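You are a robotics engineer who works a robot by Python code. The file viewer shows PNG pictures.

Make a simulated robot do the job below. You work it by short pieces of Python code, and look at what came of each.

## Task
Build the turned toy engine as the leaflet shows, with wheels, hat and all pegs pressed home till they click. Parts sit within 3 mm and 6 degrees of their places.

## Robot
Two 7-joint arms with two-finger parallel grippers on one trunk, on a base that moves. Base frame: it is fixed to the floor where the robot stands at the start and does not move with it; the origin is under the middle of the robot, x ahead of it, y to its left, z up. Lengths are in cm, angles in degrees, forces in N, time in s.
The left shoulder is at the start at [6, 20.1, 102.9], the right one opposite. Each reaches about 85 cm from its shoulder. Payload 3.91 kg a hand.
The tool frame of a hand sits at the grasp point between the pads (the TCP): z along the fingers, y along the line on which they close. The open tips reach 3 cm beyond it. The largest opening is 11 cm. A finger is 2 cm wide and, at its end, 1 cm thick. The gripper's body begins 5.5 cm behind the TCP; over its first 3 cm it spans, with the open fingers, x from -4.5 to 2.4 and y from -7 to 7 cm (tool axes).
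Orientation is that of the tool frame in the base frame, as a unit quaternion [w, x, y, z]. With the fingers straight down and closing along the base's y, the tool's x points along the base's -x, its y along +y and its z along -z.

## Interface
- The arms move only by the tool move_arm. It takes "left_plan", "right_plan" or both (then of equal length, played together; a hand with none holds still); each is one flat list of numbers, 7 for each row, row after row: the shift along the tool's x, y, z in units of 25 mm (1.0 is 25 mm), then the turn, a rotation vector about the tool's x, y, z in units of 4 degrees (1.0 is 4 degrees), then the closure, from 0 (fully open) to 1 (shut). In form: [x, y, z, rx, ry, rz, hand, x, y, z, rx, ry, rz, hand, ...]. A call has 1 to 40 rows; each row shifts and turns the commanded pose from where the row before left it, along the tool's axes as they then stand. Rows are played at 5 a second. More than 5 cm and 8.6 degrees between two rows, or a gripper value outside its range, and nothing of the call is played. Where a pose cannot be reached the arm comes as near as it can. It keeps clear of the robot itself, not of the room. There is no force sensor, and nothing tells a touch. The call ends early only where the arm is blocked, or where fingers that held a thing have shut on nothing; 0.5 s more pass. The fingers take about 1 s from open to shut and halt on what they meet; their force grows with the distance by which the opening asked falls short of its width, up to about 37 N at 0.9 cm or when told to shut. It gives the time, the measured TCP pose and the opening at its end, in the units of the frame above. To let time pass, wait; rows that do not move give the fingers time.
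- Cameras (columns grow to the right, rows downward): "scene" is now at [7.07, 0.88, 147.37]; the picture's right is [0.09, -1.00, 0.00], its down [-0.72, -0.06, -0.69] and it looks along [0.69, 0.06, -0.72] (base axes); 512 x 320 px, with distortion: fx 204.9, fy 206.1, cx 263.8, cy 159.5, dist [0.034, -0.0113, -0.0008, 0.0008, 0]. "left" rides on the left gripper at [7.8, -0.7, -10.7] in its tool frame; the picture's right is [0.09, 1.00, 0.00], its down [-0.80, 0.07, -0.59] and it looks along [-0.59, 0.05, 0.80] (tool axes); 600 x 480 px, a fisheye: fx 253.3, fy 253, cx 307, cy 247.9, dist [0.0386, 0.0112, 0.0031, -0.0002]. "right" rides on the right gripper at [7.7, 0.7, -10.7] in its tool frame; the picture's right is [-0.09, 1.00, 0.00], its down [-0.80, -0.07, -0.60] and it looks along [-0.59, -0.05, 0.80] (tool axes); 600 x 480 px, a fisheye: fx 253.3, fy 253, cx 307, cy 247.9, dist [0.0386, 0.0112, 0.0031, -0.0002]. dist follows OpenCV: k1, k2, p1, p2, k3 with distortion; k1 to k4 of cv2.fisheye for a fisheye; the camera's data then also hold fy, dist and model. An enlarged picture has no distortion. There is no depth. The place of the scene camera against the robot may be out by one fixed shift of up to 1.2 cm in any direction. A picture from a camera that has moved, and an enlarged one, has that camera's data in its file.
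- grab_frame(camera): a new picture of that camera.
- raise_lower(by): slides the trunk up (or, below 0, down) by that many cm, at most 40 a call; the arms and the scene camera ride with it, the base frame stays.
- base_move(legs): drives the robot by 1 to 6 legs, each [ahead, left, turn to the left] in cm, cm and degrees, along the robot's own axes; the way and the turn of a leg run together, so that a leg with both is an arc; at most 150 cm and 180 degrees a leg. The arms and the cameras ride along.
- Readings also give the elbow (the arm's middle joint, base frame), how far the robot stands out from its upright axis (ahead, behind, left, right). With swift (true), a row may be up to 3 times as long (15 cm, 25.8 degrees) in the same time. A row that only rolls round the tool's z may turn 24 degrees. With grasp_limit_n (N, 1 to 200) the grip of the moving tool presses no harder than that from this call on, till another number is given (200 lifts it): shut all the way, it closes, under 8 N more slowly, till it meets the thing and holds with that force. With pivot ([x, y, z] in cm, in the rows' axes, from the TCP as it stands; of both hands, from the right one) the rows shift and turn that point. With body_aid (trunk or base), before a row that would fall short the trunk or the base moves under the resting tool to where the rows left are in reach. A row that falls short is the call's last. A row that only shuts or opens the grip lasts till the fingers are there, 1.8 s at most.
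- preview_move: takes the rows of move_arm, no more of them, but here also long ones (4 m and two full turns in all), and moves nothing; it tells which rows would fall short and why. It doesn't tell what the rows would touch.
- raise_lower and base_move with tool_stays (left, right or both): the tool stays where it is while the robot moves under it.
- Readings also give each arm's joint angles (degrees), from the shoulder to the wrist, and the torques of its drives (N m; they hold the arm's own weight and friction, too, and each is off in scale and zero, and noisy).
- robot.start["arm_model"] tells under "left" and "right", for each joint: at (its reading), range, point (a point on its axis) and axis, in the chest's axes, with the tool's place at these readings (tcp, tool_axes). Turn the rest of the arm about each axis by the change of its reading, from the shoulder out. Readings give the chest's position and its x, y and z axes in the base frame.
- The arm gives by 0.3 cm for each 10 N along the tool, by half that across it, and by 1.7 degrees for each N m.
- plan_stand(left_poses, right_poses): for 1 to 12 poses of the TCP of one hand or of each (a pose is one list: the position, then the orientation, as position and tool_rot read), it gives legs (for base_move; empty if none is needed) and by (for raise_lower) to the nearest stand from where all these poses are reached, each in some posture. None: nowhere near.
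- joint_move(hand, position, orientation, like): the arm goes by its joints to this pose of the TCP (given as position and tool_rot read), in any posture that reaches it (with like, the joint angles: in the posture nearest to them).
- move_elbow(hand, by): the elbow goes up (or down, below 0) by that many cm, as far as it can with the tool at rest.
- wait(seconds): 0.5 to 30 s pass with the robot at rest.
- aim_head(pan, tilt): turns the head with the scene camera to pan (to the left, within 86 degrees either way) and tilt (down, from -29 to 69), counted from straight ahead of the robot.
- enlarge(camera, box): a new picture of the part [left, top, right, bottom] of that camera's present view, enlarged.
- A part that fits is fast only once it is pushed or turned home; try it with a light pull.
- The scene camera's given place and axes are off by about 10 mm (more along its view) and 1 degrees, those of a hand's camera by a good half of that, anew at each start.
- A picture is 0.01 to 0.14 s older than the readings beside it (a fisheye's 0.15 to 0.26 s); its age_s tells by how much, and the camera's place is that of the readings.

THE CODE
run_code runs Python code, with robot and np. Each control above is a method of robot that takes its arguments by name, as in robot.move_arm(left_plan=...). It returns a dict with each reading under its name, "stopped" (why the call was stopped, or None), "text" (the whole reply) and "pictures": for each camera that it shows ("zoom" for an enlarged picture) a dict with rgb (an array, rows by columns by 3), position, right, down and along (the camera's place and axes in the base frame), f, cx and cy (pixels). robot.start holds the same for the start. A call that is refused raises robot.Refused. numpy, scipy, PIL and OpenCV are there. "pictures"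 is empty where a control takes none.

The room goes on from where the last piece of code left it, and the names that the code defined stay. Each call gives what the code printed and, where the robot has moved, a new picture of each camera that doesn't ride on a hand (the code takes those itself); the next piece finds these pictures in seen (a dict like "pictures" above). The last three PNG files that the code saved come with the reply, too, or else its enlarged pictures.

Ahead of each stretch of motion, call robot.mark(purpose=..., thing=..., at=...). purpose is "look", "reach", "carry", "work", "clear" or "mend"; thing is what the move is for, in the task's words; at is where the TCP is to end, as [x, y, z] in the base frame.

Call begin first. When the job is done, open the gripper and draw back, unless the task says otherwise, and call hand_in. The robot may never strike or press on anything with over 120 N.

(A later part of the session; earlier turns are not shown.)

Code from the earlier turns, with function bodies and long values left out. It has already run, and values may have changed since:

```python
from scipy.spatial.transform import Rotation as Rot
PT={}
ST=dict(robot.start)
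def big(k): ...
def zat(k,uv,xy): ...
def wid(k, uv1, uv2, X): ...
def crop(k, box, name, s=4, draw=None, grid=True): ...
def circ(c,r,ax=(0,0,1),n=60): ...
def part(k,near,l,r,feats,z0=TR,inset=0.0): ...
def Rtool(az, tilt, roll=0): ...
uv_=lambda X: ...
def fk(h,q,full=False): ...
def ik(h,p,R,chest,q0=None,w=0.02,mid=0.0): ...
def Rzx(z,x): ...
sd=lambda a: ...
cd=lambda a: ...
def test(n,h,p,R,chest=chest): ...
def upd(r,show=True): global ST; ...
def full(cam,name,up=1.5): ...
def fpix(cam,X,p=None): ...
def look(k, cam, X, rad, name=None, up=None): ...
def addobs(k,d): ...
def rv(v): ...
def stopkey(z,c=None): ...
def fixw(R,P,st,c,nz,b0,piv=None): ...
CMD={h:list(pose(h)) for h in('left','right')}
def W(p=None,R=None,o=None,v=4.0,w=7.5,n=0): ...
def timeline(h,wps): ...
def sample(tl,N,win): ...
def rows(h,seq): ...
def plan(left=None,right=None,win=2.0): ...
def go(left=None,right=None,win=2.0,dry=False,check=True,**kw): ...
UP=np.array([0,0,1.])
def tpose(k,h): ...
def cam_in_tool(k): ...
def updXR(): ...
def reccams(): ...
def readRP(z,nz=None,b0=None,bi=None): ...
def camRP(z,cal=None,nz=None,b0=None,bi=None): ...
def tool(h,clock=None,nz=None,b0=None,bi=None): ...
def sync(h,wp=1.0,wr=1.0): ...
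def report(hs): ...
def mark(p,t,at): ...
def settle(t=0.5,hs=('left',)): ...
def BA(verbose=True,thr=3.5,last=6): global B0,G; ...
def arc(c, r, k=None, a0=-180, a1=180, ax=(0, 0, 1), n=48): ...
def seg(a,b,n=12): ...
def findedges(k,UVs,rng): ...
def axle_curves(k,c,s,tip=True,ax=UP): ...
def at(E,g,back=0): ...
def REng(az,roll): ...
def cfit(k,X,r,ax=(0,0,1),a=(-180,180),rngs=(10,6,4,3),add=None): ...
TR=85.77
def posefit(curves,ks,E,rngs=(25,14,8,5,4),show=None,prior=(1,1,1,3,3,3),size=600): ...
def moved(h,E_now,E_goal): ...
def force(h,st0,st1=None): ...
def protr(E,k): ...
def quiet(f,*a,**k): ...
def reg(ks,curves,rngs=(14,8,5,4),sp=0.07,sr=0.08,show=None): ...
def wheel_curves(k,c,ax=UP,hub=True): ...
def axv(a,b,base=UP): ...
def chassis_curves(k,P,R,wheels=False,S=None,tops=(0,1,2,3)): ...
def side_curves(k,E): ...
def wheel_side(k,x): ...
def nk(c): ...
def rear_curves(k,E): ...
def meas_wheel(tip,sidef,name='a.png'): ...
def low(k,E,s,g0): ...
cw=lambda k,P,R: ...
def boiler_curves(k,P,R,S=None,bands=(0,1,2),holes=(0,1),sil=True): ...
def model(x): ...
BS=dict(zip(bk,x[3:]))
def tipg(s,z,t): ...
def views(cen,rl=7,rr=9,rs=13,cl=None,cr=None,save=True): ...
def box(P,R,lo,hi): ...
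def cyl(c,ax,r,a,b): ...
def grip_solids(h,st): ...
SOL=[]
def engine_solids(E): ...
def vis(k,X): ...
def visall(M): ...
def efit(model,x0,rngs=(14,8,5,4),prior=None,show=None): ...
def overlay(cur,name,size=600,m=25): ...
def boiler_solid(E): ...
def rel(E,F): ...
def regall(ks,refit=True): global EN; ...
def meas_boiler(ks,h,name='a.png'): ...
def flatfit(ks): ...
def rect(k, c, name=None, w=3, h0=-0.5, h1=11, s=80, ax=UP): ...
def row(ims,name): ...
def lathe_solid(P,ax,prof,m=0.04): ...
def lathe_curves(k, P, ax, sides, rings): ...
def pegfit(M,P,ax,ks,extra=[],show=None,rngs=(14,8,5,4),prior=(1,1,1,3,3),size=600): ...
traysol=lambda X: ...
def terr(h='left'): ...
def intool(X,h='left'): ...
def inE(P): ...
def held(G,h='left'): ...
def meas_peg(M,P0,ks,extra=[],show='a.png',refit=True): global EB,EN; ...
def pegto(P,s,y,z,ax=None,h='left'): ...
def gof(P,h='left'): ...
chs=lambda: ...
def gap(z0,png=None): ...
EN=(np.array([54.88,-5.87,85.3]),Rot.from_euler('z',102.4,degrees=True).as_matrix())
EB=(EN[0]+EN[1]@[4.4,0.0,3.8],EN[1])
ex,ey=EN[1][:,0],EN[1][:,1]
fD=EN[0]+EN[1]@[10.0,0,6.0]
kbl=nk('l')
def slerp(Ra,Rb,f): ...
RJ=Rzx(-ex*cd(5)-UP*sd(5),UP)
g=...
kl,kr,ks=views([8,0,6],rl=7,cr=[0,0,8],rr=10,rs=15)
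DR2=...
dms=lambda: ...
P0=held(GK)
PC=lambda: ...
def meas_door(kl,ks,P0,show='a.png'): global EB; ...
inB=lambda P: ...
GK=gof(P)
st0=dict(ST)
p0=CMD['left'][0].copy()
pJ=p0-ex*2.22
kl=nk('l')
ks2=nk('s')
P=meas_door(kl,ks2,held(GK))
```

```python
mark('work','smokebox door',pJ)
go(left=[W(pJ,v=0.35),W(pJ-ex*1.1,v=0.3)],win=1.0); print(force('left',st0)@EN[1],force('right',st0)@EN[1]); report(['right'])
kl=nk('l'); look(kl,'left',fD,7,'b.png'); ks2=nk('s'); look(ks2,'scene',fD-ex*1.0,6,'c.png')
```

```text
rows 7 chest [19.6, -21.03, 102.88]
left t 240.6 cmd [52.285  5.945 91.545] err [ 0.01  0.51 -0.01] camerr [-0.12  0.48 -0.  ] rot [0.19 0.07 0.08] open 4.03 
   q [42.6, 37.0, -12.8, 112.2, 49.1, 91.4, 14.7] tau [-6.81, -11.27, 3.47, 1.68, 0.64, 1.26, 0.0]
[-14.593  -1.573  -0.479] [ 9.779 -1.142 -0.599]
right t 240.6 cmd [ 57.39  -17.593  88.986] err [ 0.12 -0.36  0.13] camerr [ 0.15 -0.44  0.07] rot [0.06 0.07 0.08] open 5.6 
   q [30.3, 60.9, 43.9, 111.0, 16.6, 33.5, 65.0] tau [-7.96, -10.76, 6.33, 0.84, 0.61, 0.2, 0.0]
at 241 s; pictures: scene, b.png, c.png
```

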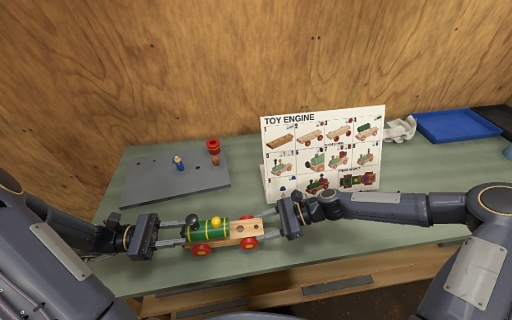

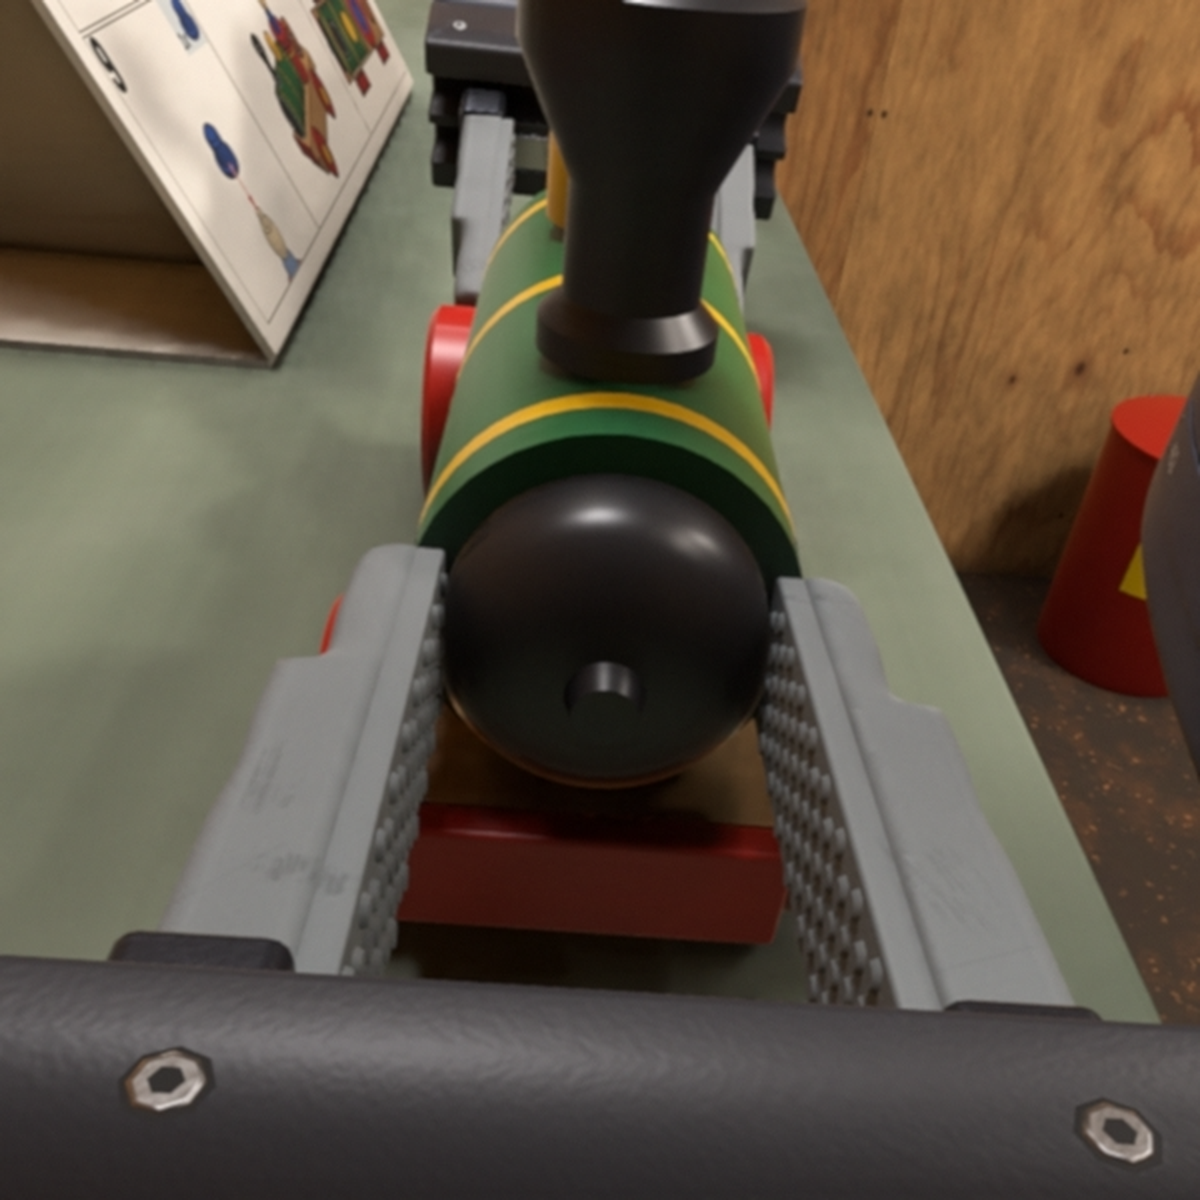

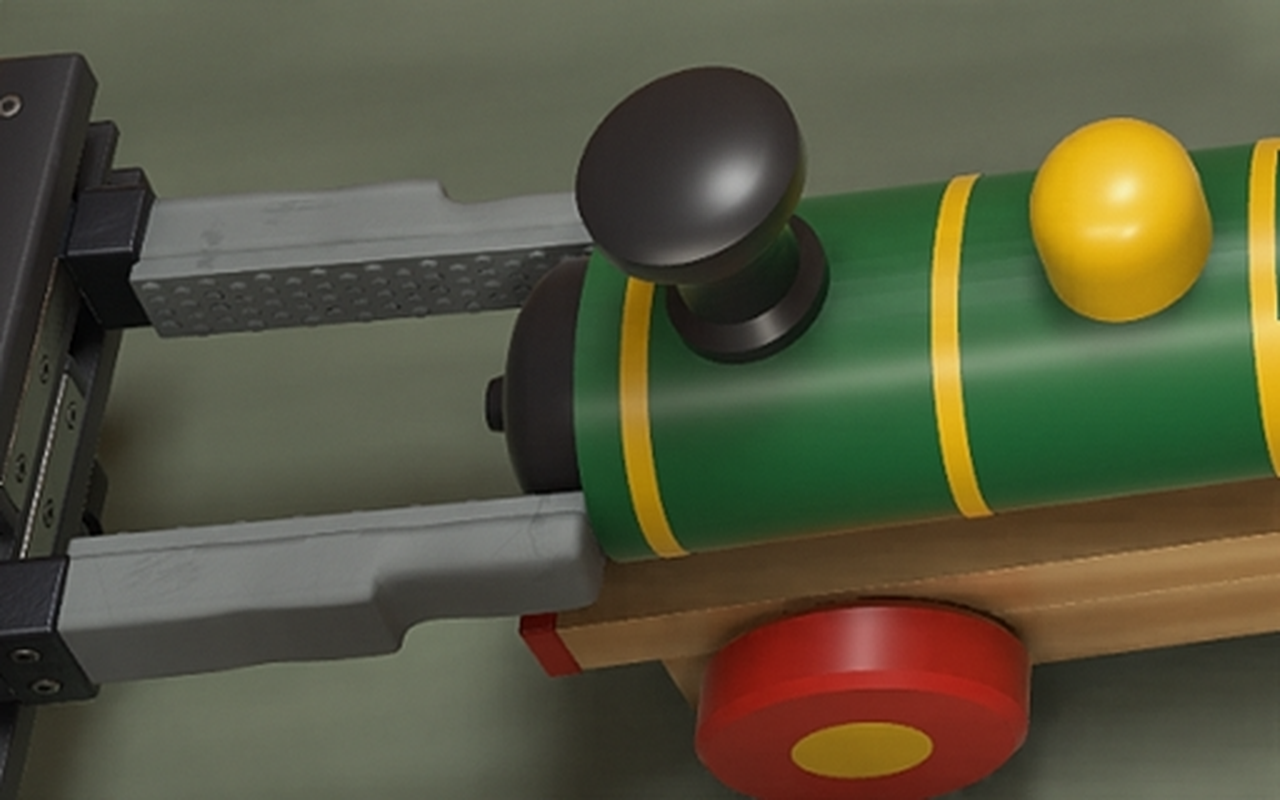

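```python
EB0=EB; EB=(EB[0]-ex*0.5,EB[1]); P=meas_door(kl,ks2,held(GK),'b.png'); EB=EB0
mark('work','smokebox door',pJ+ex*0.6)
go(left=[W(pJ-ex*0.1,v=0.5)],win=1.0)
go(left=[W(n=2),W(pJ+ex*0.6,v=0.25)],win=1.0,grasp_limit_n=4); print(force('left',st0)@EN[1],force('right',st0)@EN[1]); report(['right'])
kl=nk('l'); look(kl,'left',fD,7,'b.png'); ks2=nk('s'); look(ks2,'scene',fD-ex*1.0,6,'c.png')
P=meas_door(kl,ks2,(EB[0]+EB[1]@[5.7,0,2.2],ex))
```

```text
fit [ 0.119 -0.029  0.042  0.556  0.    -0.402] sd [0.005 0.009 0.008 0.089 0.02  0.056] n 200 / 392 med 0.51 inl 0.93
boiler [-0.055 -0.11   0.041] [-0.119 -0.54  -0.405]
reg ['l227'] fit [-0.003  0.015  0.006 -0.002 -0.    -0.001] sd [0.008 0.026 0.011 0.019 0.02  0.019] n 111 / 196 med 0.88 inl 0.90
reg ['s228'] fit [-0.001 -0.002  0.002  0.001  0.    -0.001] sd [0.014 0.014 0.016 0.014 0.013 0.018] n 89 / 196 med 0.44 inl 0.98
fit [-0.001 -0.006 -0.009  0.183  0.046] sd [0.006 0.004 0.007 0.274 0.232] n 117 / 278 med 0.60 inl 0.88
both (array([-0.006,  0.014,  0.027]), array([-0.349, -0.655])) (array([0.064, 0.008, 3.104]), array([-0.101, -0.009, -0.995]))
fit [ 0.     0.001  0.002 -0.    -0.   ] sd [0.004 0.019 0.012 0.01  0.01 ] n 88 / 139 med 0.73 inl 0.84
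left (array([-0.012,  0.017,  0.023]), array([-0.348, -0.655]))
rows 3 chest [19.64, -21.03, 102.88]
left t 241.6 cmd [52.07   6.921 91.545] err [ 0.06 -0.1  -0.03] camerr [-0.21  0.03 -0.02] rot [0.14 0.11 0.15] open 4.03 
   q [43.1, 37.1, -13.0, 111.8, 48.7, 92.0, 14.6] tau [-3.57, -12.42, 0.83, -1.26, 0.2, 1.56, -0.01]
rows 6 chest [19.63, -21.03, 102.89]
left t 243.5 cmd [51.92   7.605 91.545] err [ 0.09 -0.24 -0.05] camerr [-0.   -0.06 -0.  ] rot [-0.21  0.36 -0.11] open 4.18 
   q [43.6, 37.3, -13.3, 110.9, 48.2, 93.1, 15.1] tau [-1.35, -12.67, -0.46, -2.21, 0.17, 1.05, -0.08]
[ 3.845  0.277 -0.633] [-5.102  1.434  0.859]
right t 243.5 cmd [ 57.39  -17.593  88.986] err [-0.07  0.08  0.03] camerr [-0.05  0.09  0.16] rot [-0.01 -0.01 -0.  ] open 5.6 
   q [29.6, 61.2, 44.0, 111.3, 16.9, 32.4, 65.1] tau [-3.29, -12.98, 3.73, -0.63, 0.08, 0.32, 0.0]
fit [ 0.054  0.254 -0.059  0.439  0.    -0.251] sd [0.004 0.008 0.007 0.085 0.02  0.049] n 217 / 392 med 0.52 inl 0.94
boiler [ 0.236 -0.108 -0.058] [-0.094 -0.427 -0.254]
reg ['l229'] fit [ 0.01  -0.077 -0.029  0.005 -0.001  0.003] sd [0.009 0.033 0.014 0.021 0.02  0.02 ] n 100 / 196 med 0.88 inl 0.91
reg ['s230'] fit [ 0.011  0.008 -0.032  0.004 -0.006  0.001] sd [0.02  0.016 0.029 0.017 0.019 0.018] n 120 / 196 med 0.45 inl 0.97
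fit [-0.005 -0.016 -0.007 -0.223  0.489] sd [0.006 0.004 0.008 0.214 0.24 ] n 133 / 278 med 1.39 inl 0.76
both (array([0.006, 0.006, 0.101]), array([-0.574, -3.519])) (array([0.065, 0.001, 3.358]), array([-0.147, -0.008, -0.989]))
fit [ 0.    -0.01  -0.006  0.    -0.   ] sd [0.005 0.023 0.014 0.01  0.01 ] n 80 / 139 med 0.85 inl 0.85
left (array([-0.13 ,  0.026,  0.012]), array([-0.573, -3.518]))
at 244 s; pictures: scene, b.png, c.png, a.png
```

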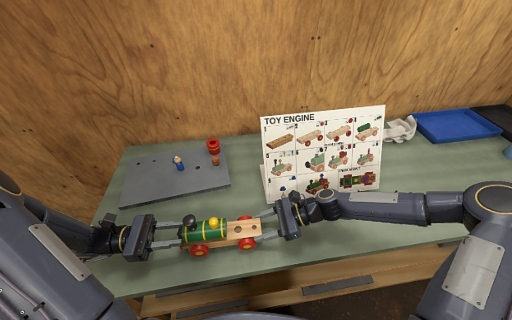

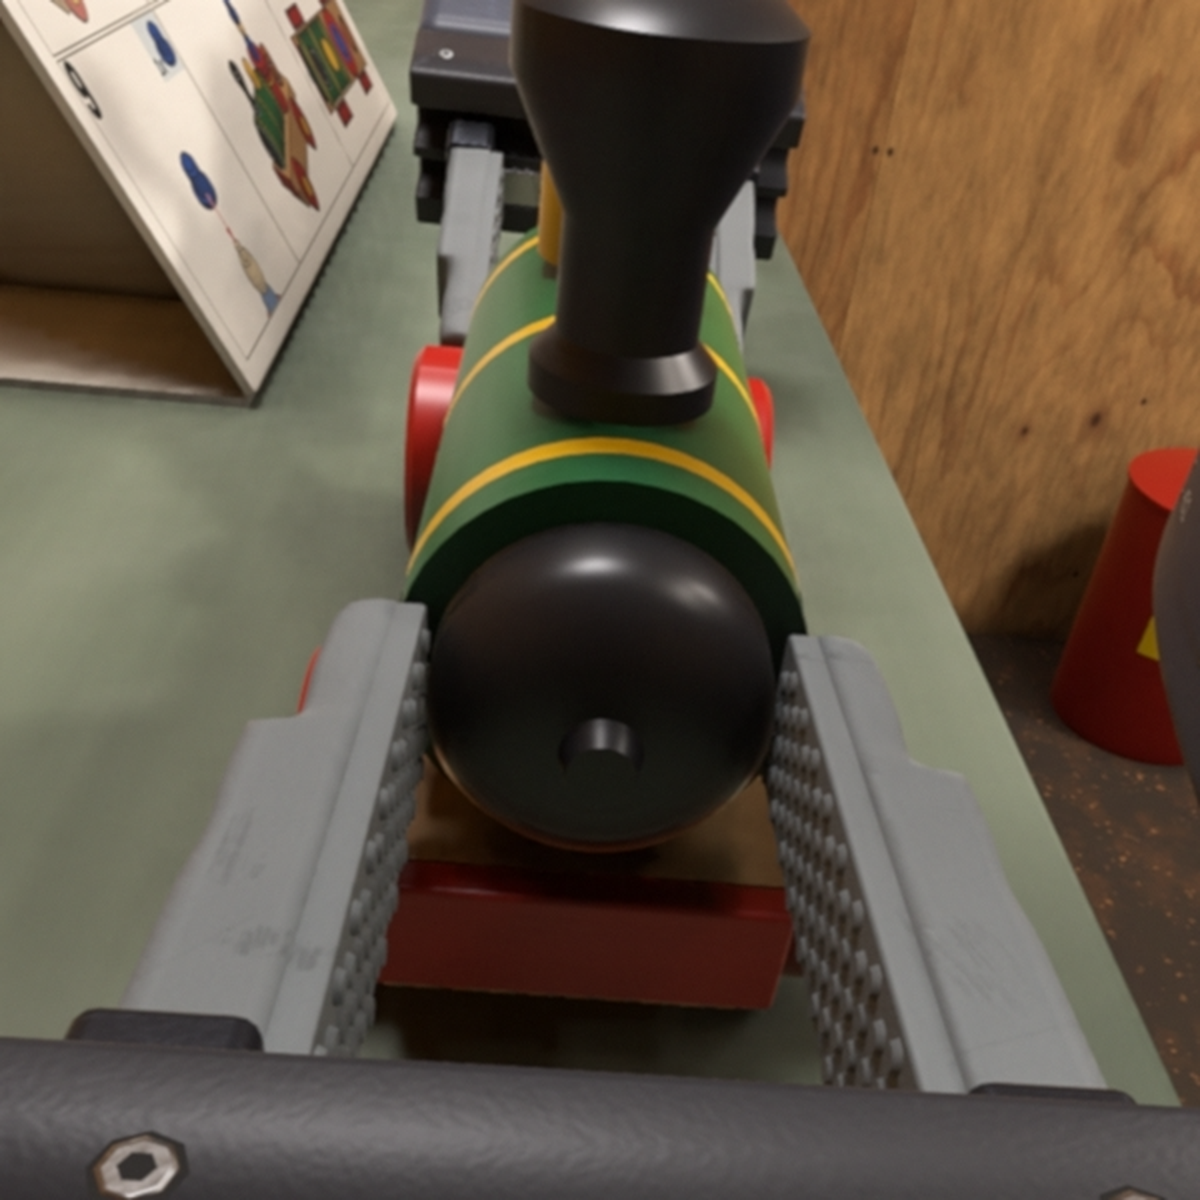

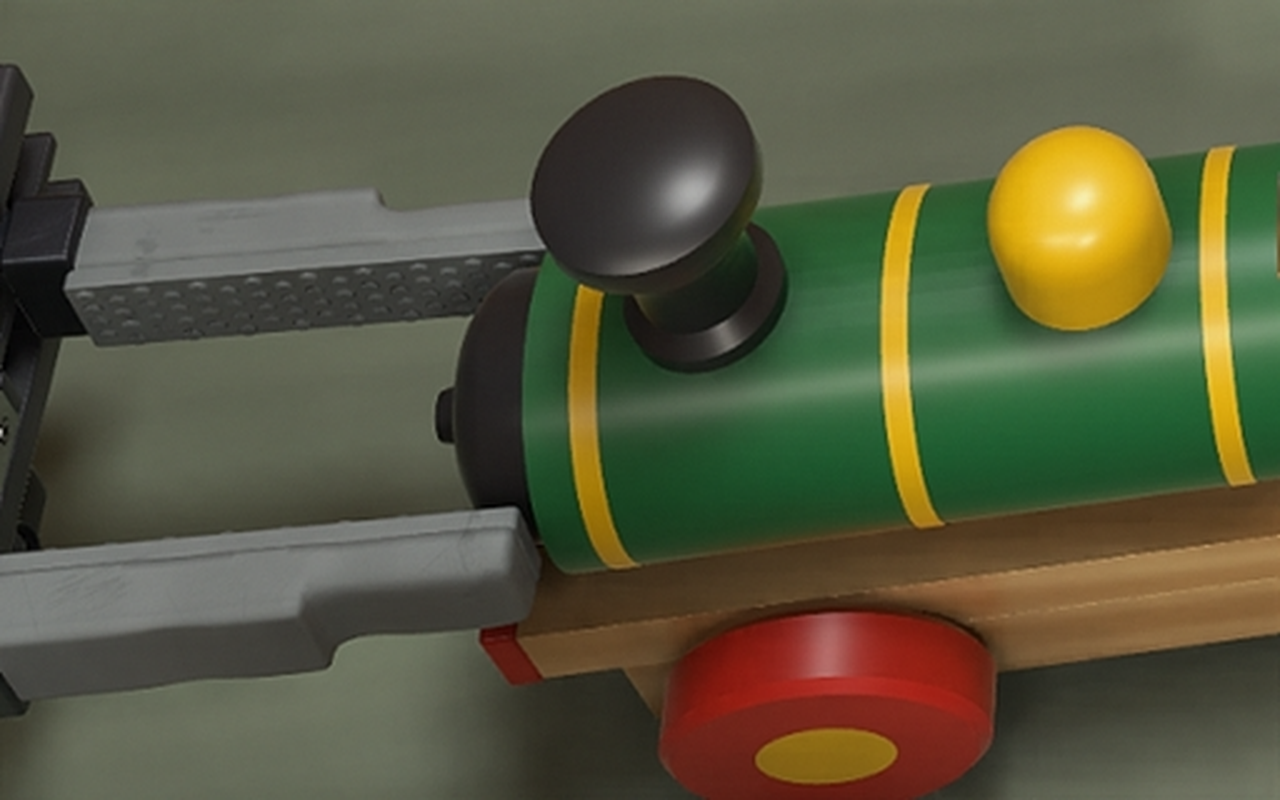

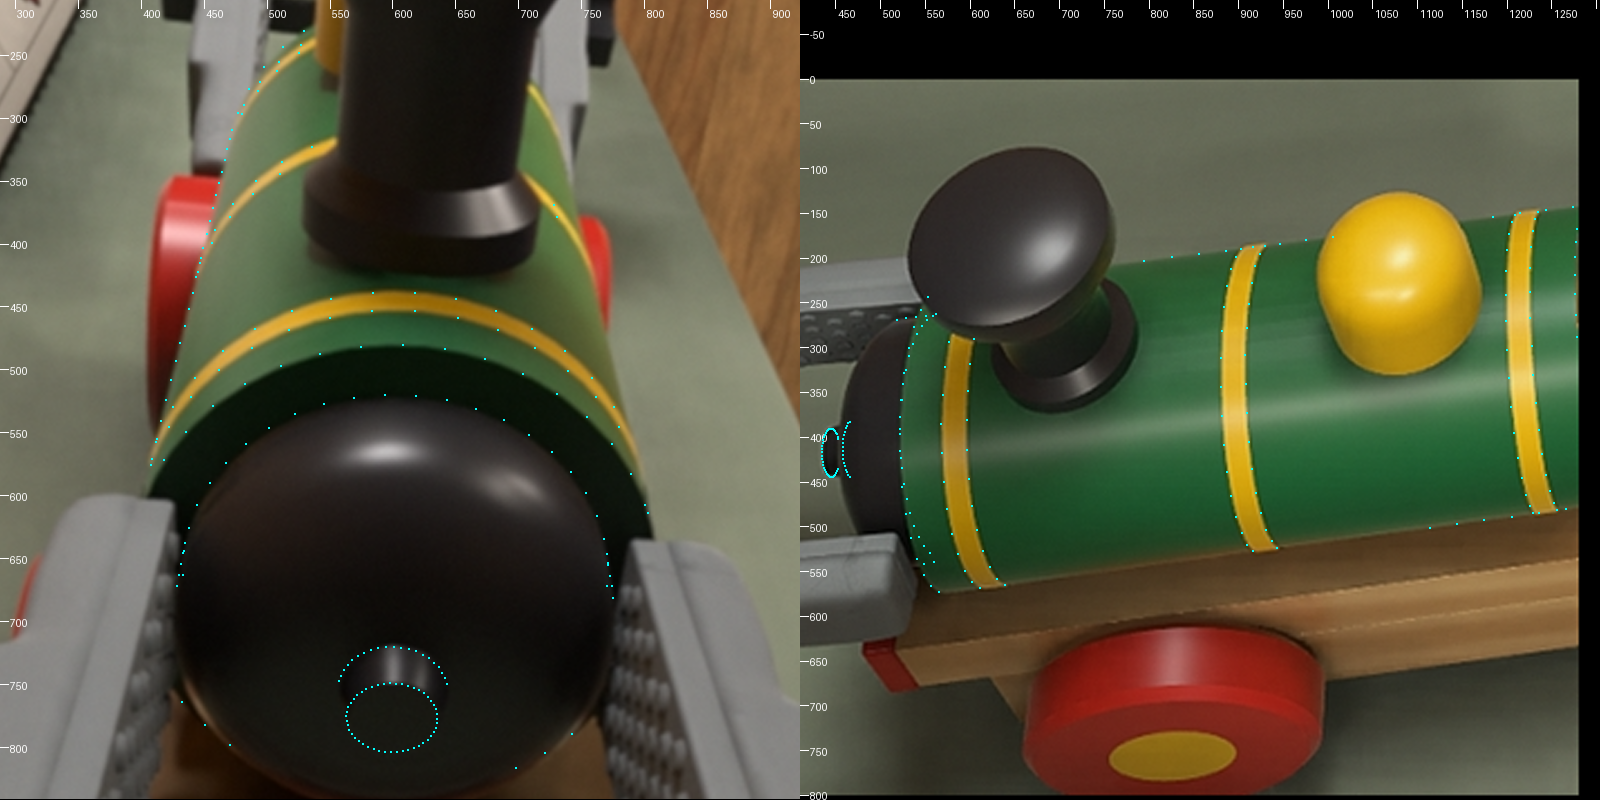

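```python
cB=np.array([84.22,3.72,TR]); RB=Rtool(-10,8); gB=cB+UP*1.65-RB[:,2]*2.15
p0=CMD['left'][0].copy()
wp=[W(p0+ex*2.6+UP*2.2,o=5.4,v=1.4),W(p0+ex*2.5+UP*5.5-ey*4,slerp(RJ,RB,0.15),v=3),W(gB+[-2,0.5,7],RB,o=4.4),W(gB+UP*3.2,v=2)]
s=go(left=wp,dry=True)
for p,R,o in s['left']:
    X=p+g@R.T; d=np.hypot(np.linalg.norm(X[:,:2]-PT['drvtop'][:2],axis=1),np.maximum(0,X[:,2]-92)).min()-1.25
    Y=(X-EN[0])@EN[1]; dc=np.hypot(np.maximum(0,np.hypot(Y[:,0]-7.3,Y[:,1])-1.6),np.maximum(0,Y[:,2]-13)).min()
    print(np.round(p,1),'driver %.1f chim %.1f low %.1f'%(d,dc,X[:,2].min()),'tips',np.round((p+R[:,2]*3-EN[0])@EN[1],1))
RBi=Rtool(-77.6,8); test('bar','left',EN[0]+EN[1]@[-9.4,0,3.8+1.65]-RBi[:,2]*2.15,RBi)
kr=nk('r'); look(kr,'right',cB+UP*1.6,3.2); kr2=nk('r'); cA=np.array([91.7,6.4,TR]); look(kr2,'right',cA+UP*2.5,5)
row([rect(kr,cB,w=2.2,h0=-1.5,h1=6,s=120),rect(kbl,cB,w=2.2,h0=-1.5,h1=6,s=120),rect(kr2,cA,w=3.3,h0=-1.5,h1=6,s=120)],'b.png')
```

```text
rows 25 every row is in reach
[51.9  7.9 91.8] driver 21.8 chim 3.6 low 87.6 tips [11.  -0.1  6.1]
[51.7  8.6 92.4] driver 21.9 chim 4.1 low 88.2 tips [11.8 -0.1  6.8]
[51.6  9.6 93.3] driver 21.9 chim 4.9 low 89.1 tips [12.8 -0.2  7.7]
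[52.2 10.2 94.4] driver 20.9 chim 5.1 low 90.1 tips [13.3 -0.8  8.6]
[53.5 10.6 95.6] driver 18.8 chim 5.0 low 91.1 tips [13.4 -2.   9.6]
[55.  10.7 96.6] driver 16.9 chim 5.0 low 92.1 tips [13.3 -3.3 10.4]
[56.6 10.6 97. ] driver 15.0 chim 4.9 low 92.6 tips [12.9 -4.7 10.6]
[58.3 10.1 97. ] driver 13.3 chim 5.0 low 92.8 tips [12.2 -6.1 10.4]
[60.   9.7 97. ] driver 12.0 chim 5.4 low 93.1 tips [11.6 -7.6 10.1]
[61.7  9.3 96.9] driver 11.3 chim 6.3 low 93.1 tips [11.  -9.1  9.9]
[63.5  8.9 96.9] driver 11.0 chim 7.5 low 92.8 tips [ 10.3 -10.7   9.6]
[65.2  8.4 96.9] driver 10.9 chim 8.9 low 92.6 tips [  9.7 -12.2   9.4]
[66.9  8.  96.8] driver 10.3 chim 10.5 low 92.5 tips [  9.1 -13.8   9.2]
[68.6  7.6 96.8] driver 9.3 chim 12.2 low 92.4 tips [  8.6 -15.5   8.9]
[70.3  7.2 96.8] driver 8.1 chim 14.0 low 92.4 tips [  8.  -17.1   8.7]
[72.   6.7 96.7] driver 6.8 chim 15.9 low 92.4 tips [  7.4 -18.8   8.6]
[73.7  6.3 96.7] driver 6.2 chim 16.9 low 92.5 tips [  6.8 -20.5   8.4]
[75.4  5.9 96.7] driver 6.6 chim 17.9 low 92.7 tips [  6.2 -22.3   8.3]
[77.1  5.5 96.6] driver 7.5 chim 18.9 low 92.9 tips [  5.6 -24.    8.2]
[78.8  5.  96.6] driver 7.5 chim 19.8 low 93.1 tips [  5.  -25.8   8.1]
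[80.5  4.6 96.6] driver 7.6 chim 20.6 low 93.2 tips [  4.4 -27.6   8. ]
[82.   4.3 95.9] driver 7.8 chim 21.3 low 92.7 tips [  3.8 -29.1   7.4]
[83.   4.  94.5] driver 7.8 chim 22.0 low 91.4 tips [  3.3 -30.    5.9]
[83.7  3.8 93.2] driver 6.8 chim 22.5 low 90.1 tips [  3.  -30.7   4.7]
[83.9  3.8 92.7] driver 6.5 chim 22.7 low 89.6 tips [  2.9 -30.9   4.2]
bar                    [-11.  27.  17. 117. -28.  45. -31.] err 0.00 marg 35 [ 40.   7. 132.]
at 244 s; pictures: scene, b.png
```

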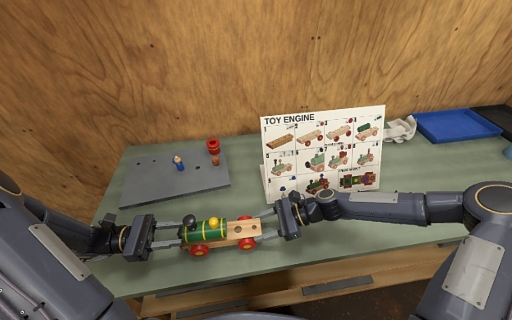

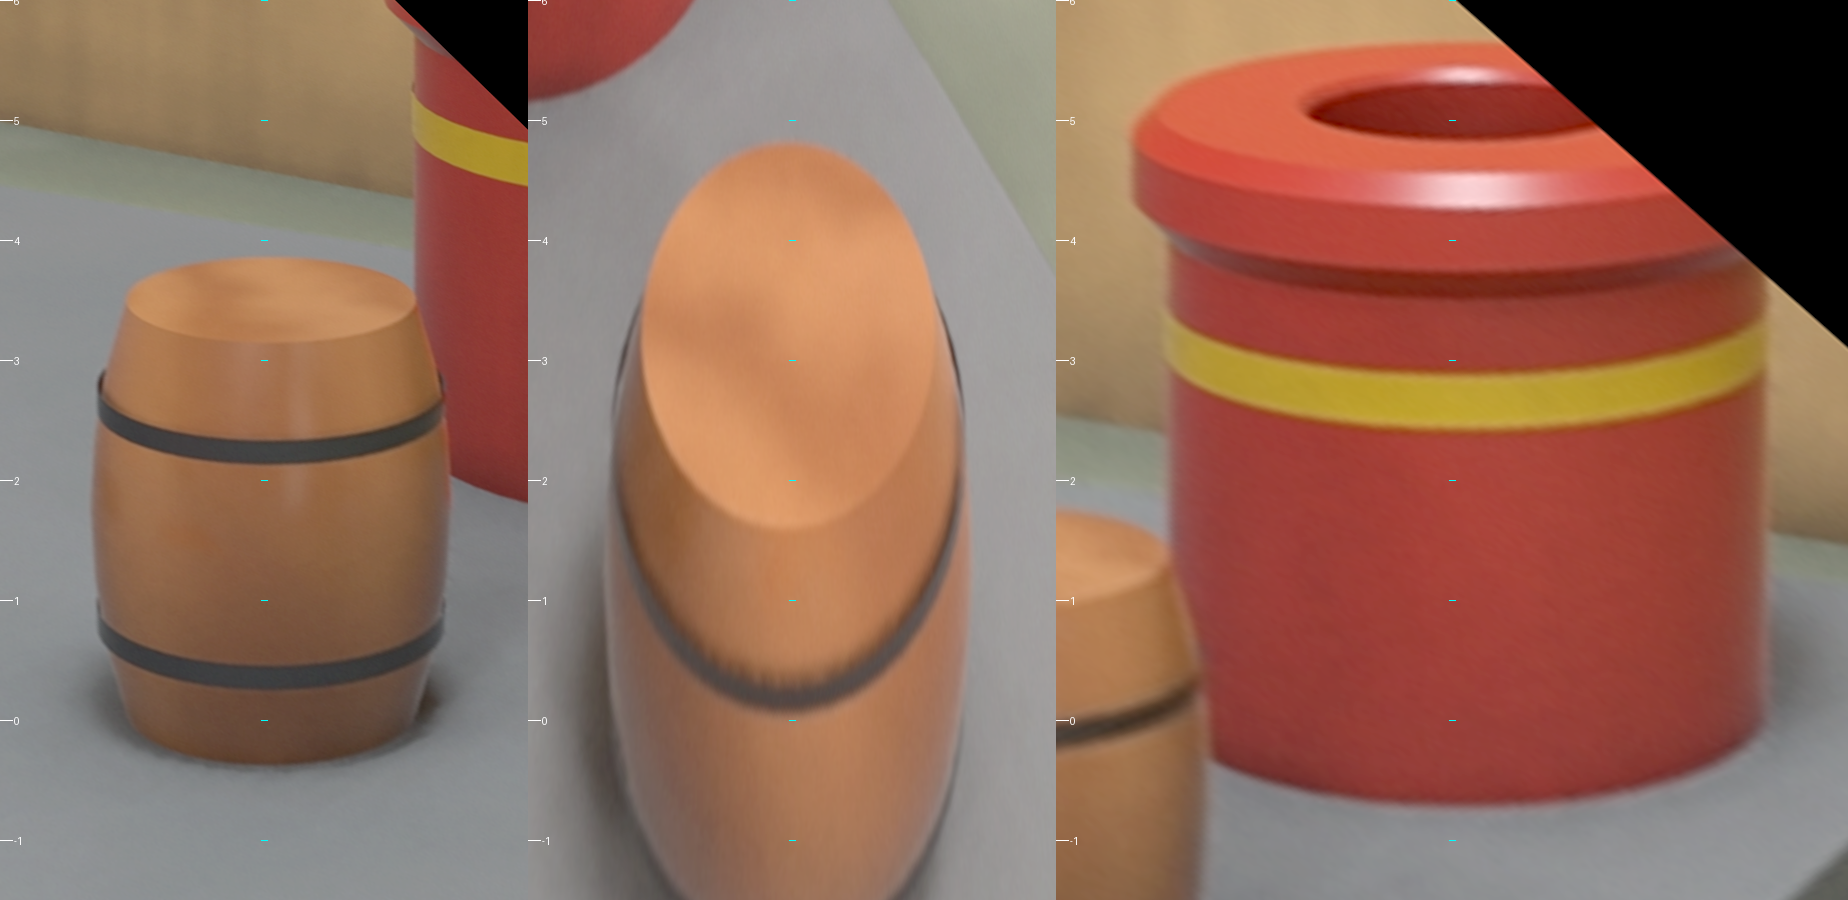

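```python
BL=dict(prof=[(-1.2,.55),(-1.07,.68),(0,.68),(0,1.2),(.7,1.41),(1.7,1.49),(2.7,1.41),(3.4,1.2)],sides=[(.05,1.215,.6,1.38),(2.8,1.38,3.35,1.215),(1.0,1.45,1.65,1.49),(1.75,1.49,2.4,1.45)],rings=[(3.4,1.2,-180,180),(.68,1.44,-75,75),(.88,1.44,-75,75),(2.52,1.44,-75,75),(2.72,1.44,-75,75)])
PB=pegfit(BL,cB,UP,[kr,kbl],prior=(1,1,1,.01,.01),rngs=(24,12,6,4)); print(PB[0]-cB)
gB=np.array([*PB[0][:2],TR])+UP*1.7-RB[:,2]*2.0
mark('clear','smokebox door',wp[0]['p'])
go(left=[W(o=5.4,n=1),W(n=1)],win=1.0,grasp_limit_n=200)
mark('reach','barrel',gB)
go(left=wp[:2]+[W(gB+[-2,0.5,7],RB,o=4.4),W(gB+UP*3.4,v=2),W(gB,v=1.2)]); settle()
kl=nk('l'); look(kl,'left',cB+UP*1.6,4,'a.png'); kr=nk('r'); look(kr,'right',cB+UP*1.6,4,'b.png')
P=pegfit(BL,*PB,[kl,kr],prior=(1,1,1,.01,.01),rngs=(24,12,6,4),show='c.png'); print(P[0]-cB,intool(P[0]+UP*1.7))
P=pegfit(BL,*P,[kl],prior=(1,1,1,.01,.01)); print(P[0]-cB,intool(P[0]+UP*1.7))
```

```text
fit [-0.     0.003 -0.001 -0.003  0.001] sd [0.003 0.003 0.002 0.011 0.01 ] n 331 / 336 med 1.48 inl 0.58
[0.067 0.008 0.096]
rows 3 chest [19.62, -21.03, 102.88]
left t 244.7 cmd [51.92   7.605 91.545] err [-0.06 -0.03  0.08] camerr [-0.02 -0.01  0.04] rot [0.05 0.05 0.04] open 5.44 
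   q [43.7, 37.1, -13.3, 110.7, 48.0, 93.2, 15.0] tau [-3.03, -12.3, 0.4, -1.12, 0.26, 1.15, -0.06]
rows 28 chest [19.76, -20.92, 102.84]
left t 250.8 cmd [84.013  3.776 89.451] err [ 0.01 -0.    0.01] camerr [-0.06 -0.04  0.1 ] rot [-0.32  0.02 -0.05] open 4.55 
   q [-0.3, 52.3, -6.4, 61.0, -15.0, 58.5, -7.4] tau [-6.5, -16.54, 0.92, -5.45, -0.05, -0.23, -0.08]
left t 251.3 cmd [84.013  3.776 89.451] err [ 0.01 -0.    0.01] camerr [-0.06 -0.04  0.1 ] rot [-0.33  0.   -0.05] open 4.55 
   q [-0.3, 52.3, -6.4, 61.0, -15.0, 58.5, -7.4] tau [-6.86, -16.36, 0.61, -5.84, -0.04, -0.16, -0.01]
fit [-0.004 -0.     0.005  0.    -0.   ] sd [0.005 0.002 0.006 0.01  0.01 ] n 253 / 336 med 1.45 inl 0.71
[-0.046  0.02   0.175] [0.051 0.052 1.92 ]
fit [-0. -0.  0. -0.  0.] sd [0.005 0.001 0.006 0.01  0.01 ] n 168 / 168 med 0.93 inl 0.84
[-0.053  0.021  0.183] [0.058 0.052 1.911]
at 251 s; pictures: scene, a.png, b.png, c.png
```

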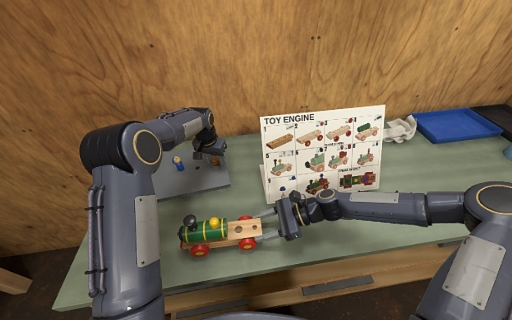

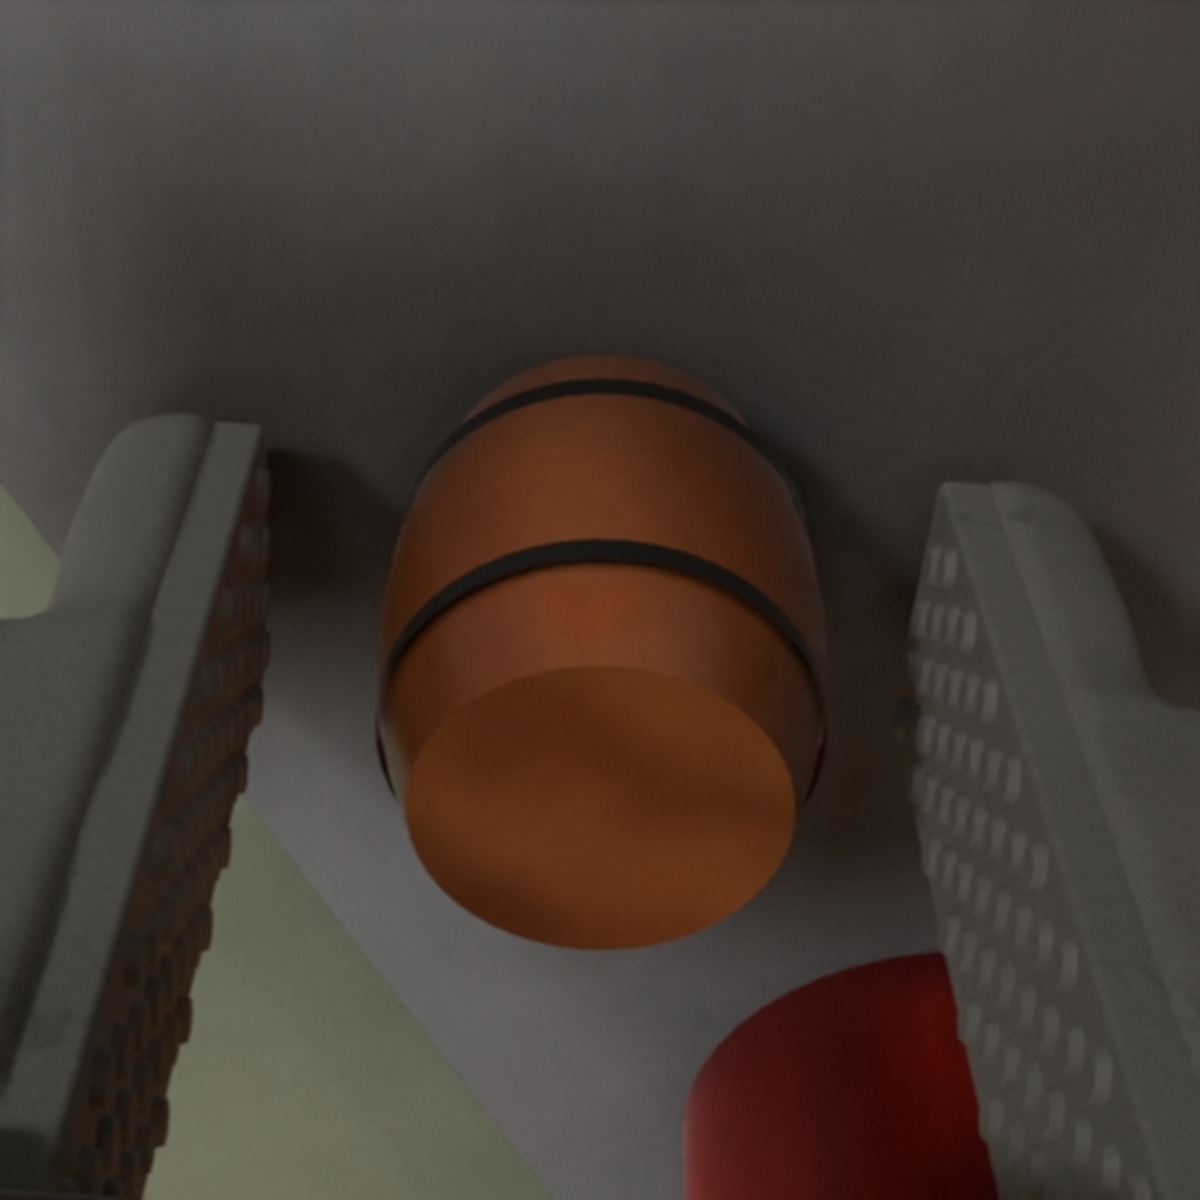

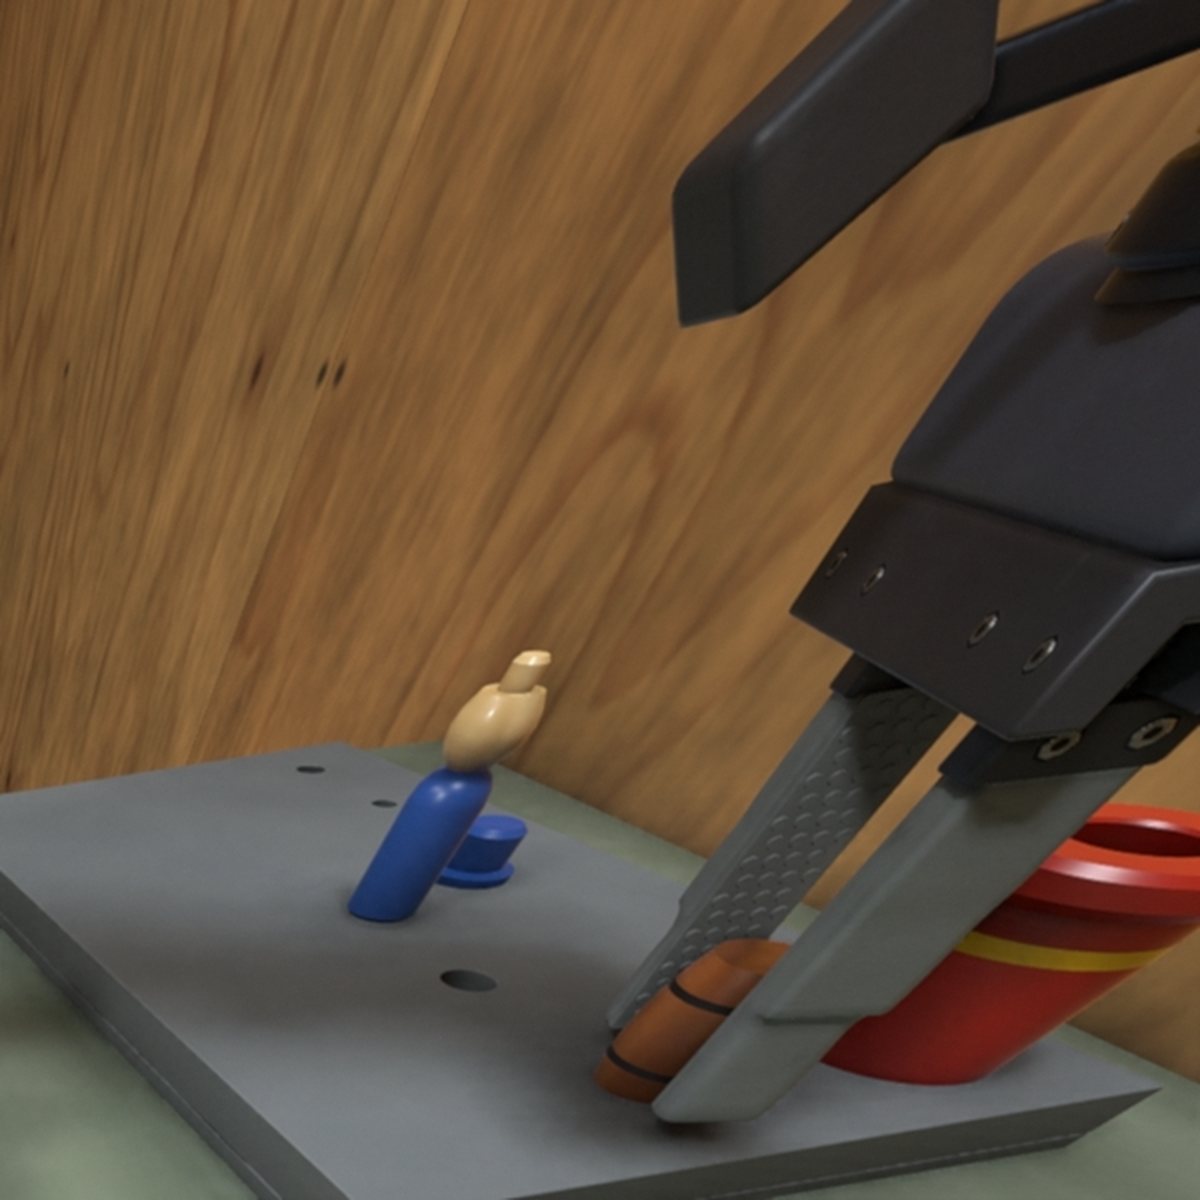

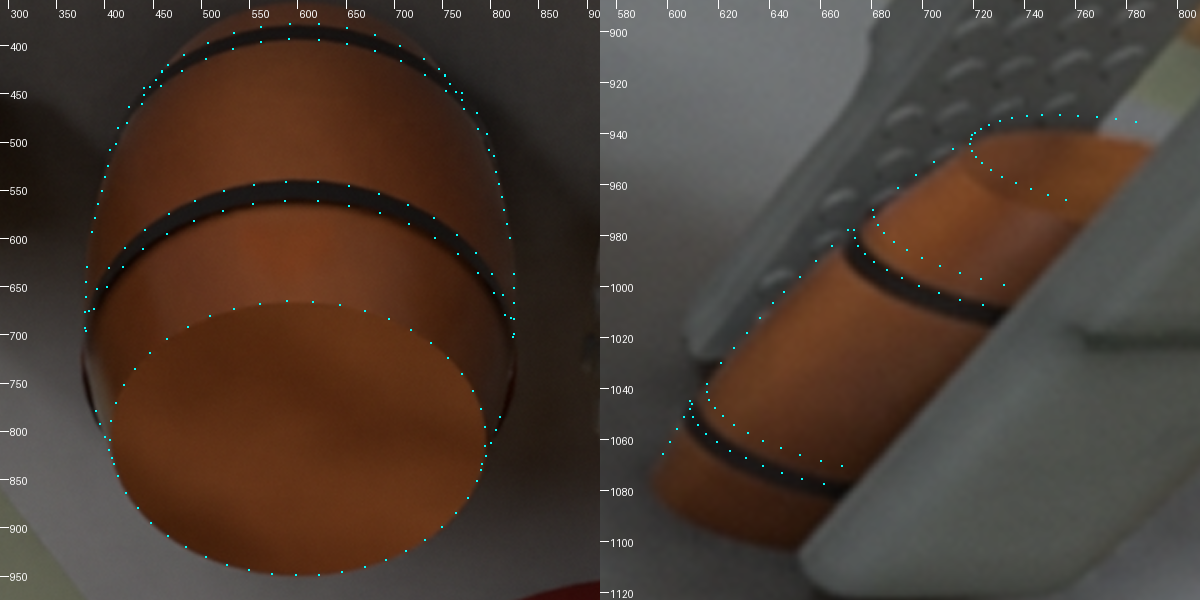

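```python
kal=nk('l'); look(kal,'left',cA+UP*1.6,6)
go(left=[W(o=0)],win=0.9)
kl=nk('l'); look(kl,'left',cB+UP*1.6,4); P=pegfit(BL,*P,[kl],prior=(1,1,1,.01,.01),rngs=(24,12,6,4)); GBL=gof(P); print(GBL)
EN=(np.array([54.88,-5.85,85.3]),Rot.from_euler('z',102.4,degrees=True).as_matrix()); EB=(EN[0]+EN[1]@[4.4,0.0,3.8],EN[1])
TE=lambda *c:EN[0]+EN[1]@np.array(c,float)
pI=TE(-9.4,0,3.8)-RBi@GBL[0]; p0=CMD['left'][0].copy()
wp=[W(p0+UP*2.6,v=1.0),W(p0+[-3,-1,5.5],v=3),W(pI+ex*4-ey*8+UP*5,slerp(RB,RBi,0.8)),W(pI+UP*3.6,RBi,v=3),W(pI+UP*1.85,v=0.9)]
s=go(left=wp,dry=True)
mark('carry','barrel',pI)
go(left=wp); settle()
kl,kr,ks=views([-7.5,0,5],rl=7,cr=[-6,0,4.5],rr=7.5)
```

```text
rows 1 chest [19.76, -20.92, 102.84]
left t 252.3 cmd [84.013  3.776 89.451] err [ 0.01 -0.02  0.06] camerr [-0.03 -0.06  0.02] rot [-0.25  0.11  0.01] open 2.81 
   q [-0.4, 52.3, -6.4, 60.8, -15.0, 58.8, -7.4] tau [-6.51, -16.61, 0.65, -5.92, -0.03, -0.13, -0.04]
fit [-0.     0.     0.    -0.001 -0.   ] sd [0.005 0.001 0.006 0.01  0.01 ] n 156 / 168 med 0.93 inl 0.78
(array([0.298, 0.011, 3.636]), array([-0.138, -0.005, -0.99 ]))
rows 19 every row is in reach
rows 19 chest [19.65, -21.01, 102.8]
left t 256.5 cmd [ 56.842 -14.827  94.592] err [-0.03 -0.05 -0.13] camerr [ 0.12 -0.11  0.03] rot [-0.18 -0.03 -0.01] open 2.81 
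   q [-15.3, 23.5, 12.1, 115.9, -22.7, 47.3, -34.7] tau [-3.86, -8.12, 1.56, -5.14, -0.01, -0.05, 0.02]
left t 257.0 cmd [ 56.842 -14.827  94.592] err [-0.03 -0.06 -0.11] camerr [ 0.13 -0.12  0.05] rot [-0.18 -0.04  0.  ] open 2.81 
   q [-15.3, 23.5, 12.1, 115.9, -22.7, 47.3, -34.7] tau [-3.79, -8.79, 1.48, -5.0, 0.05, -0.08, -0.04]
l237 r238 s239
at 257 s; pictures: scene, a.png, b.png, c.png
```

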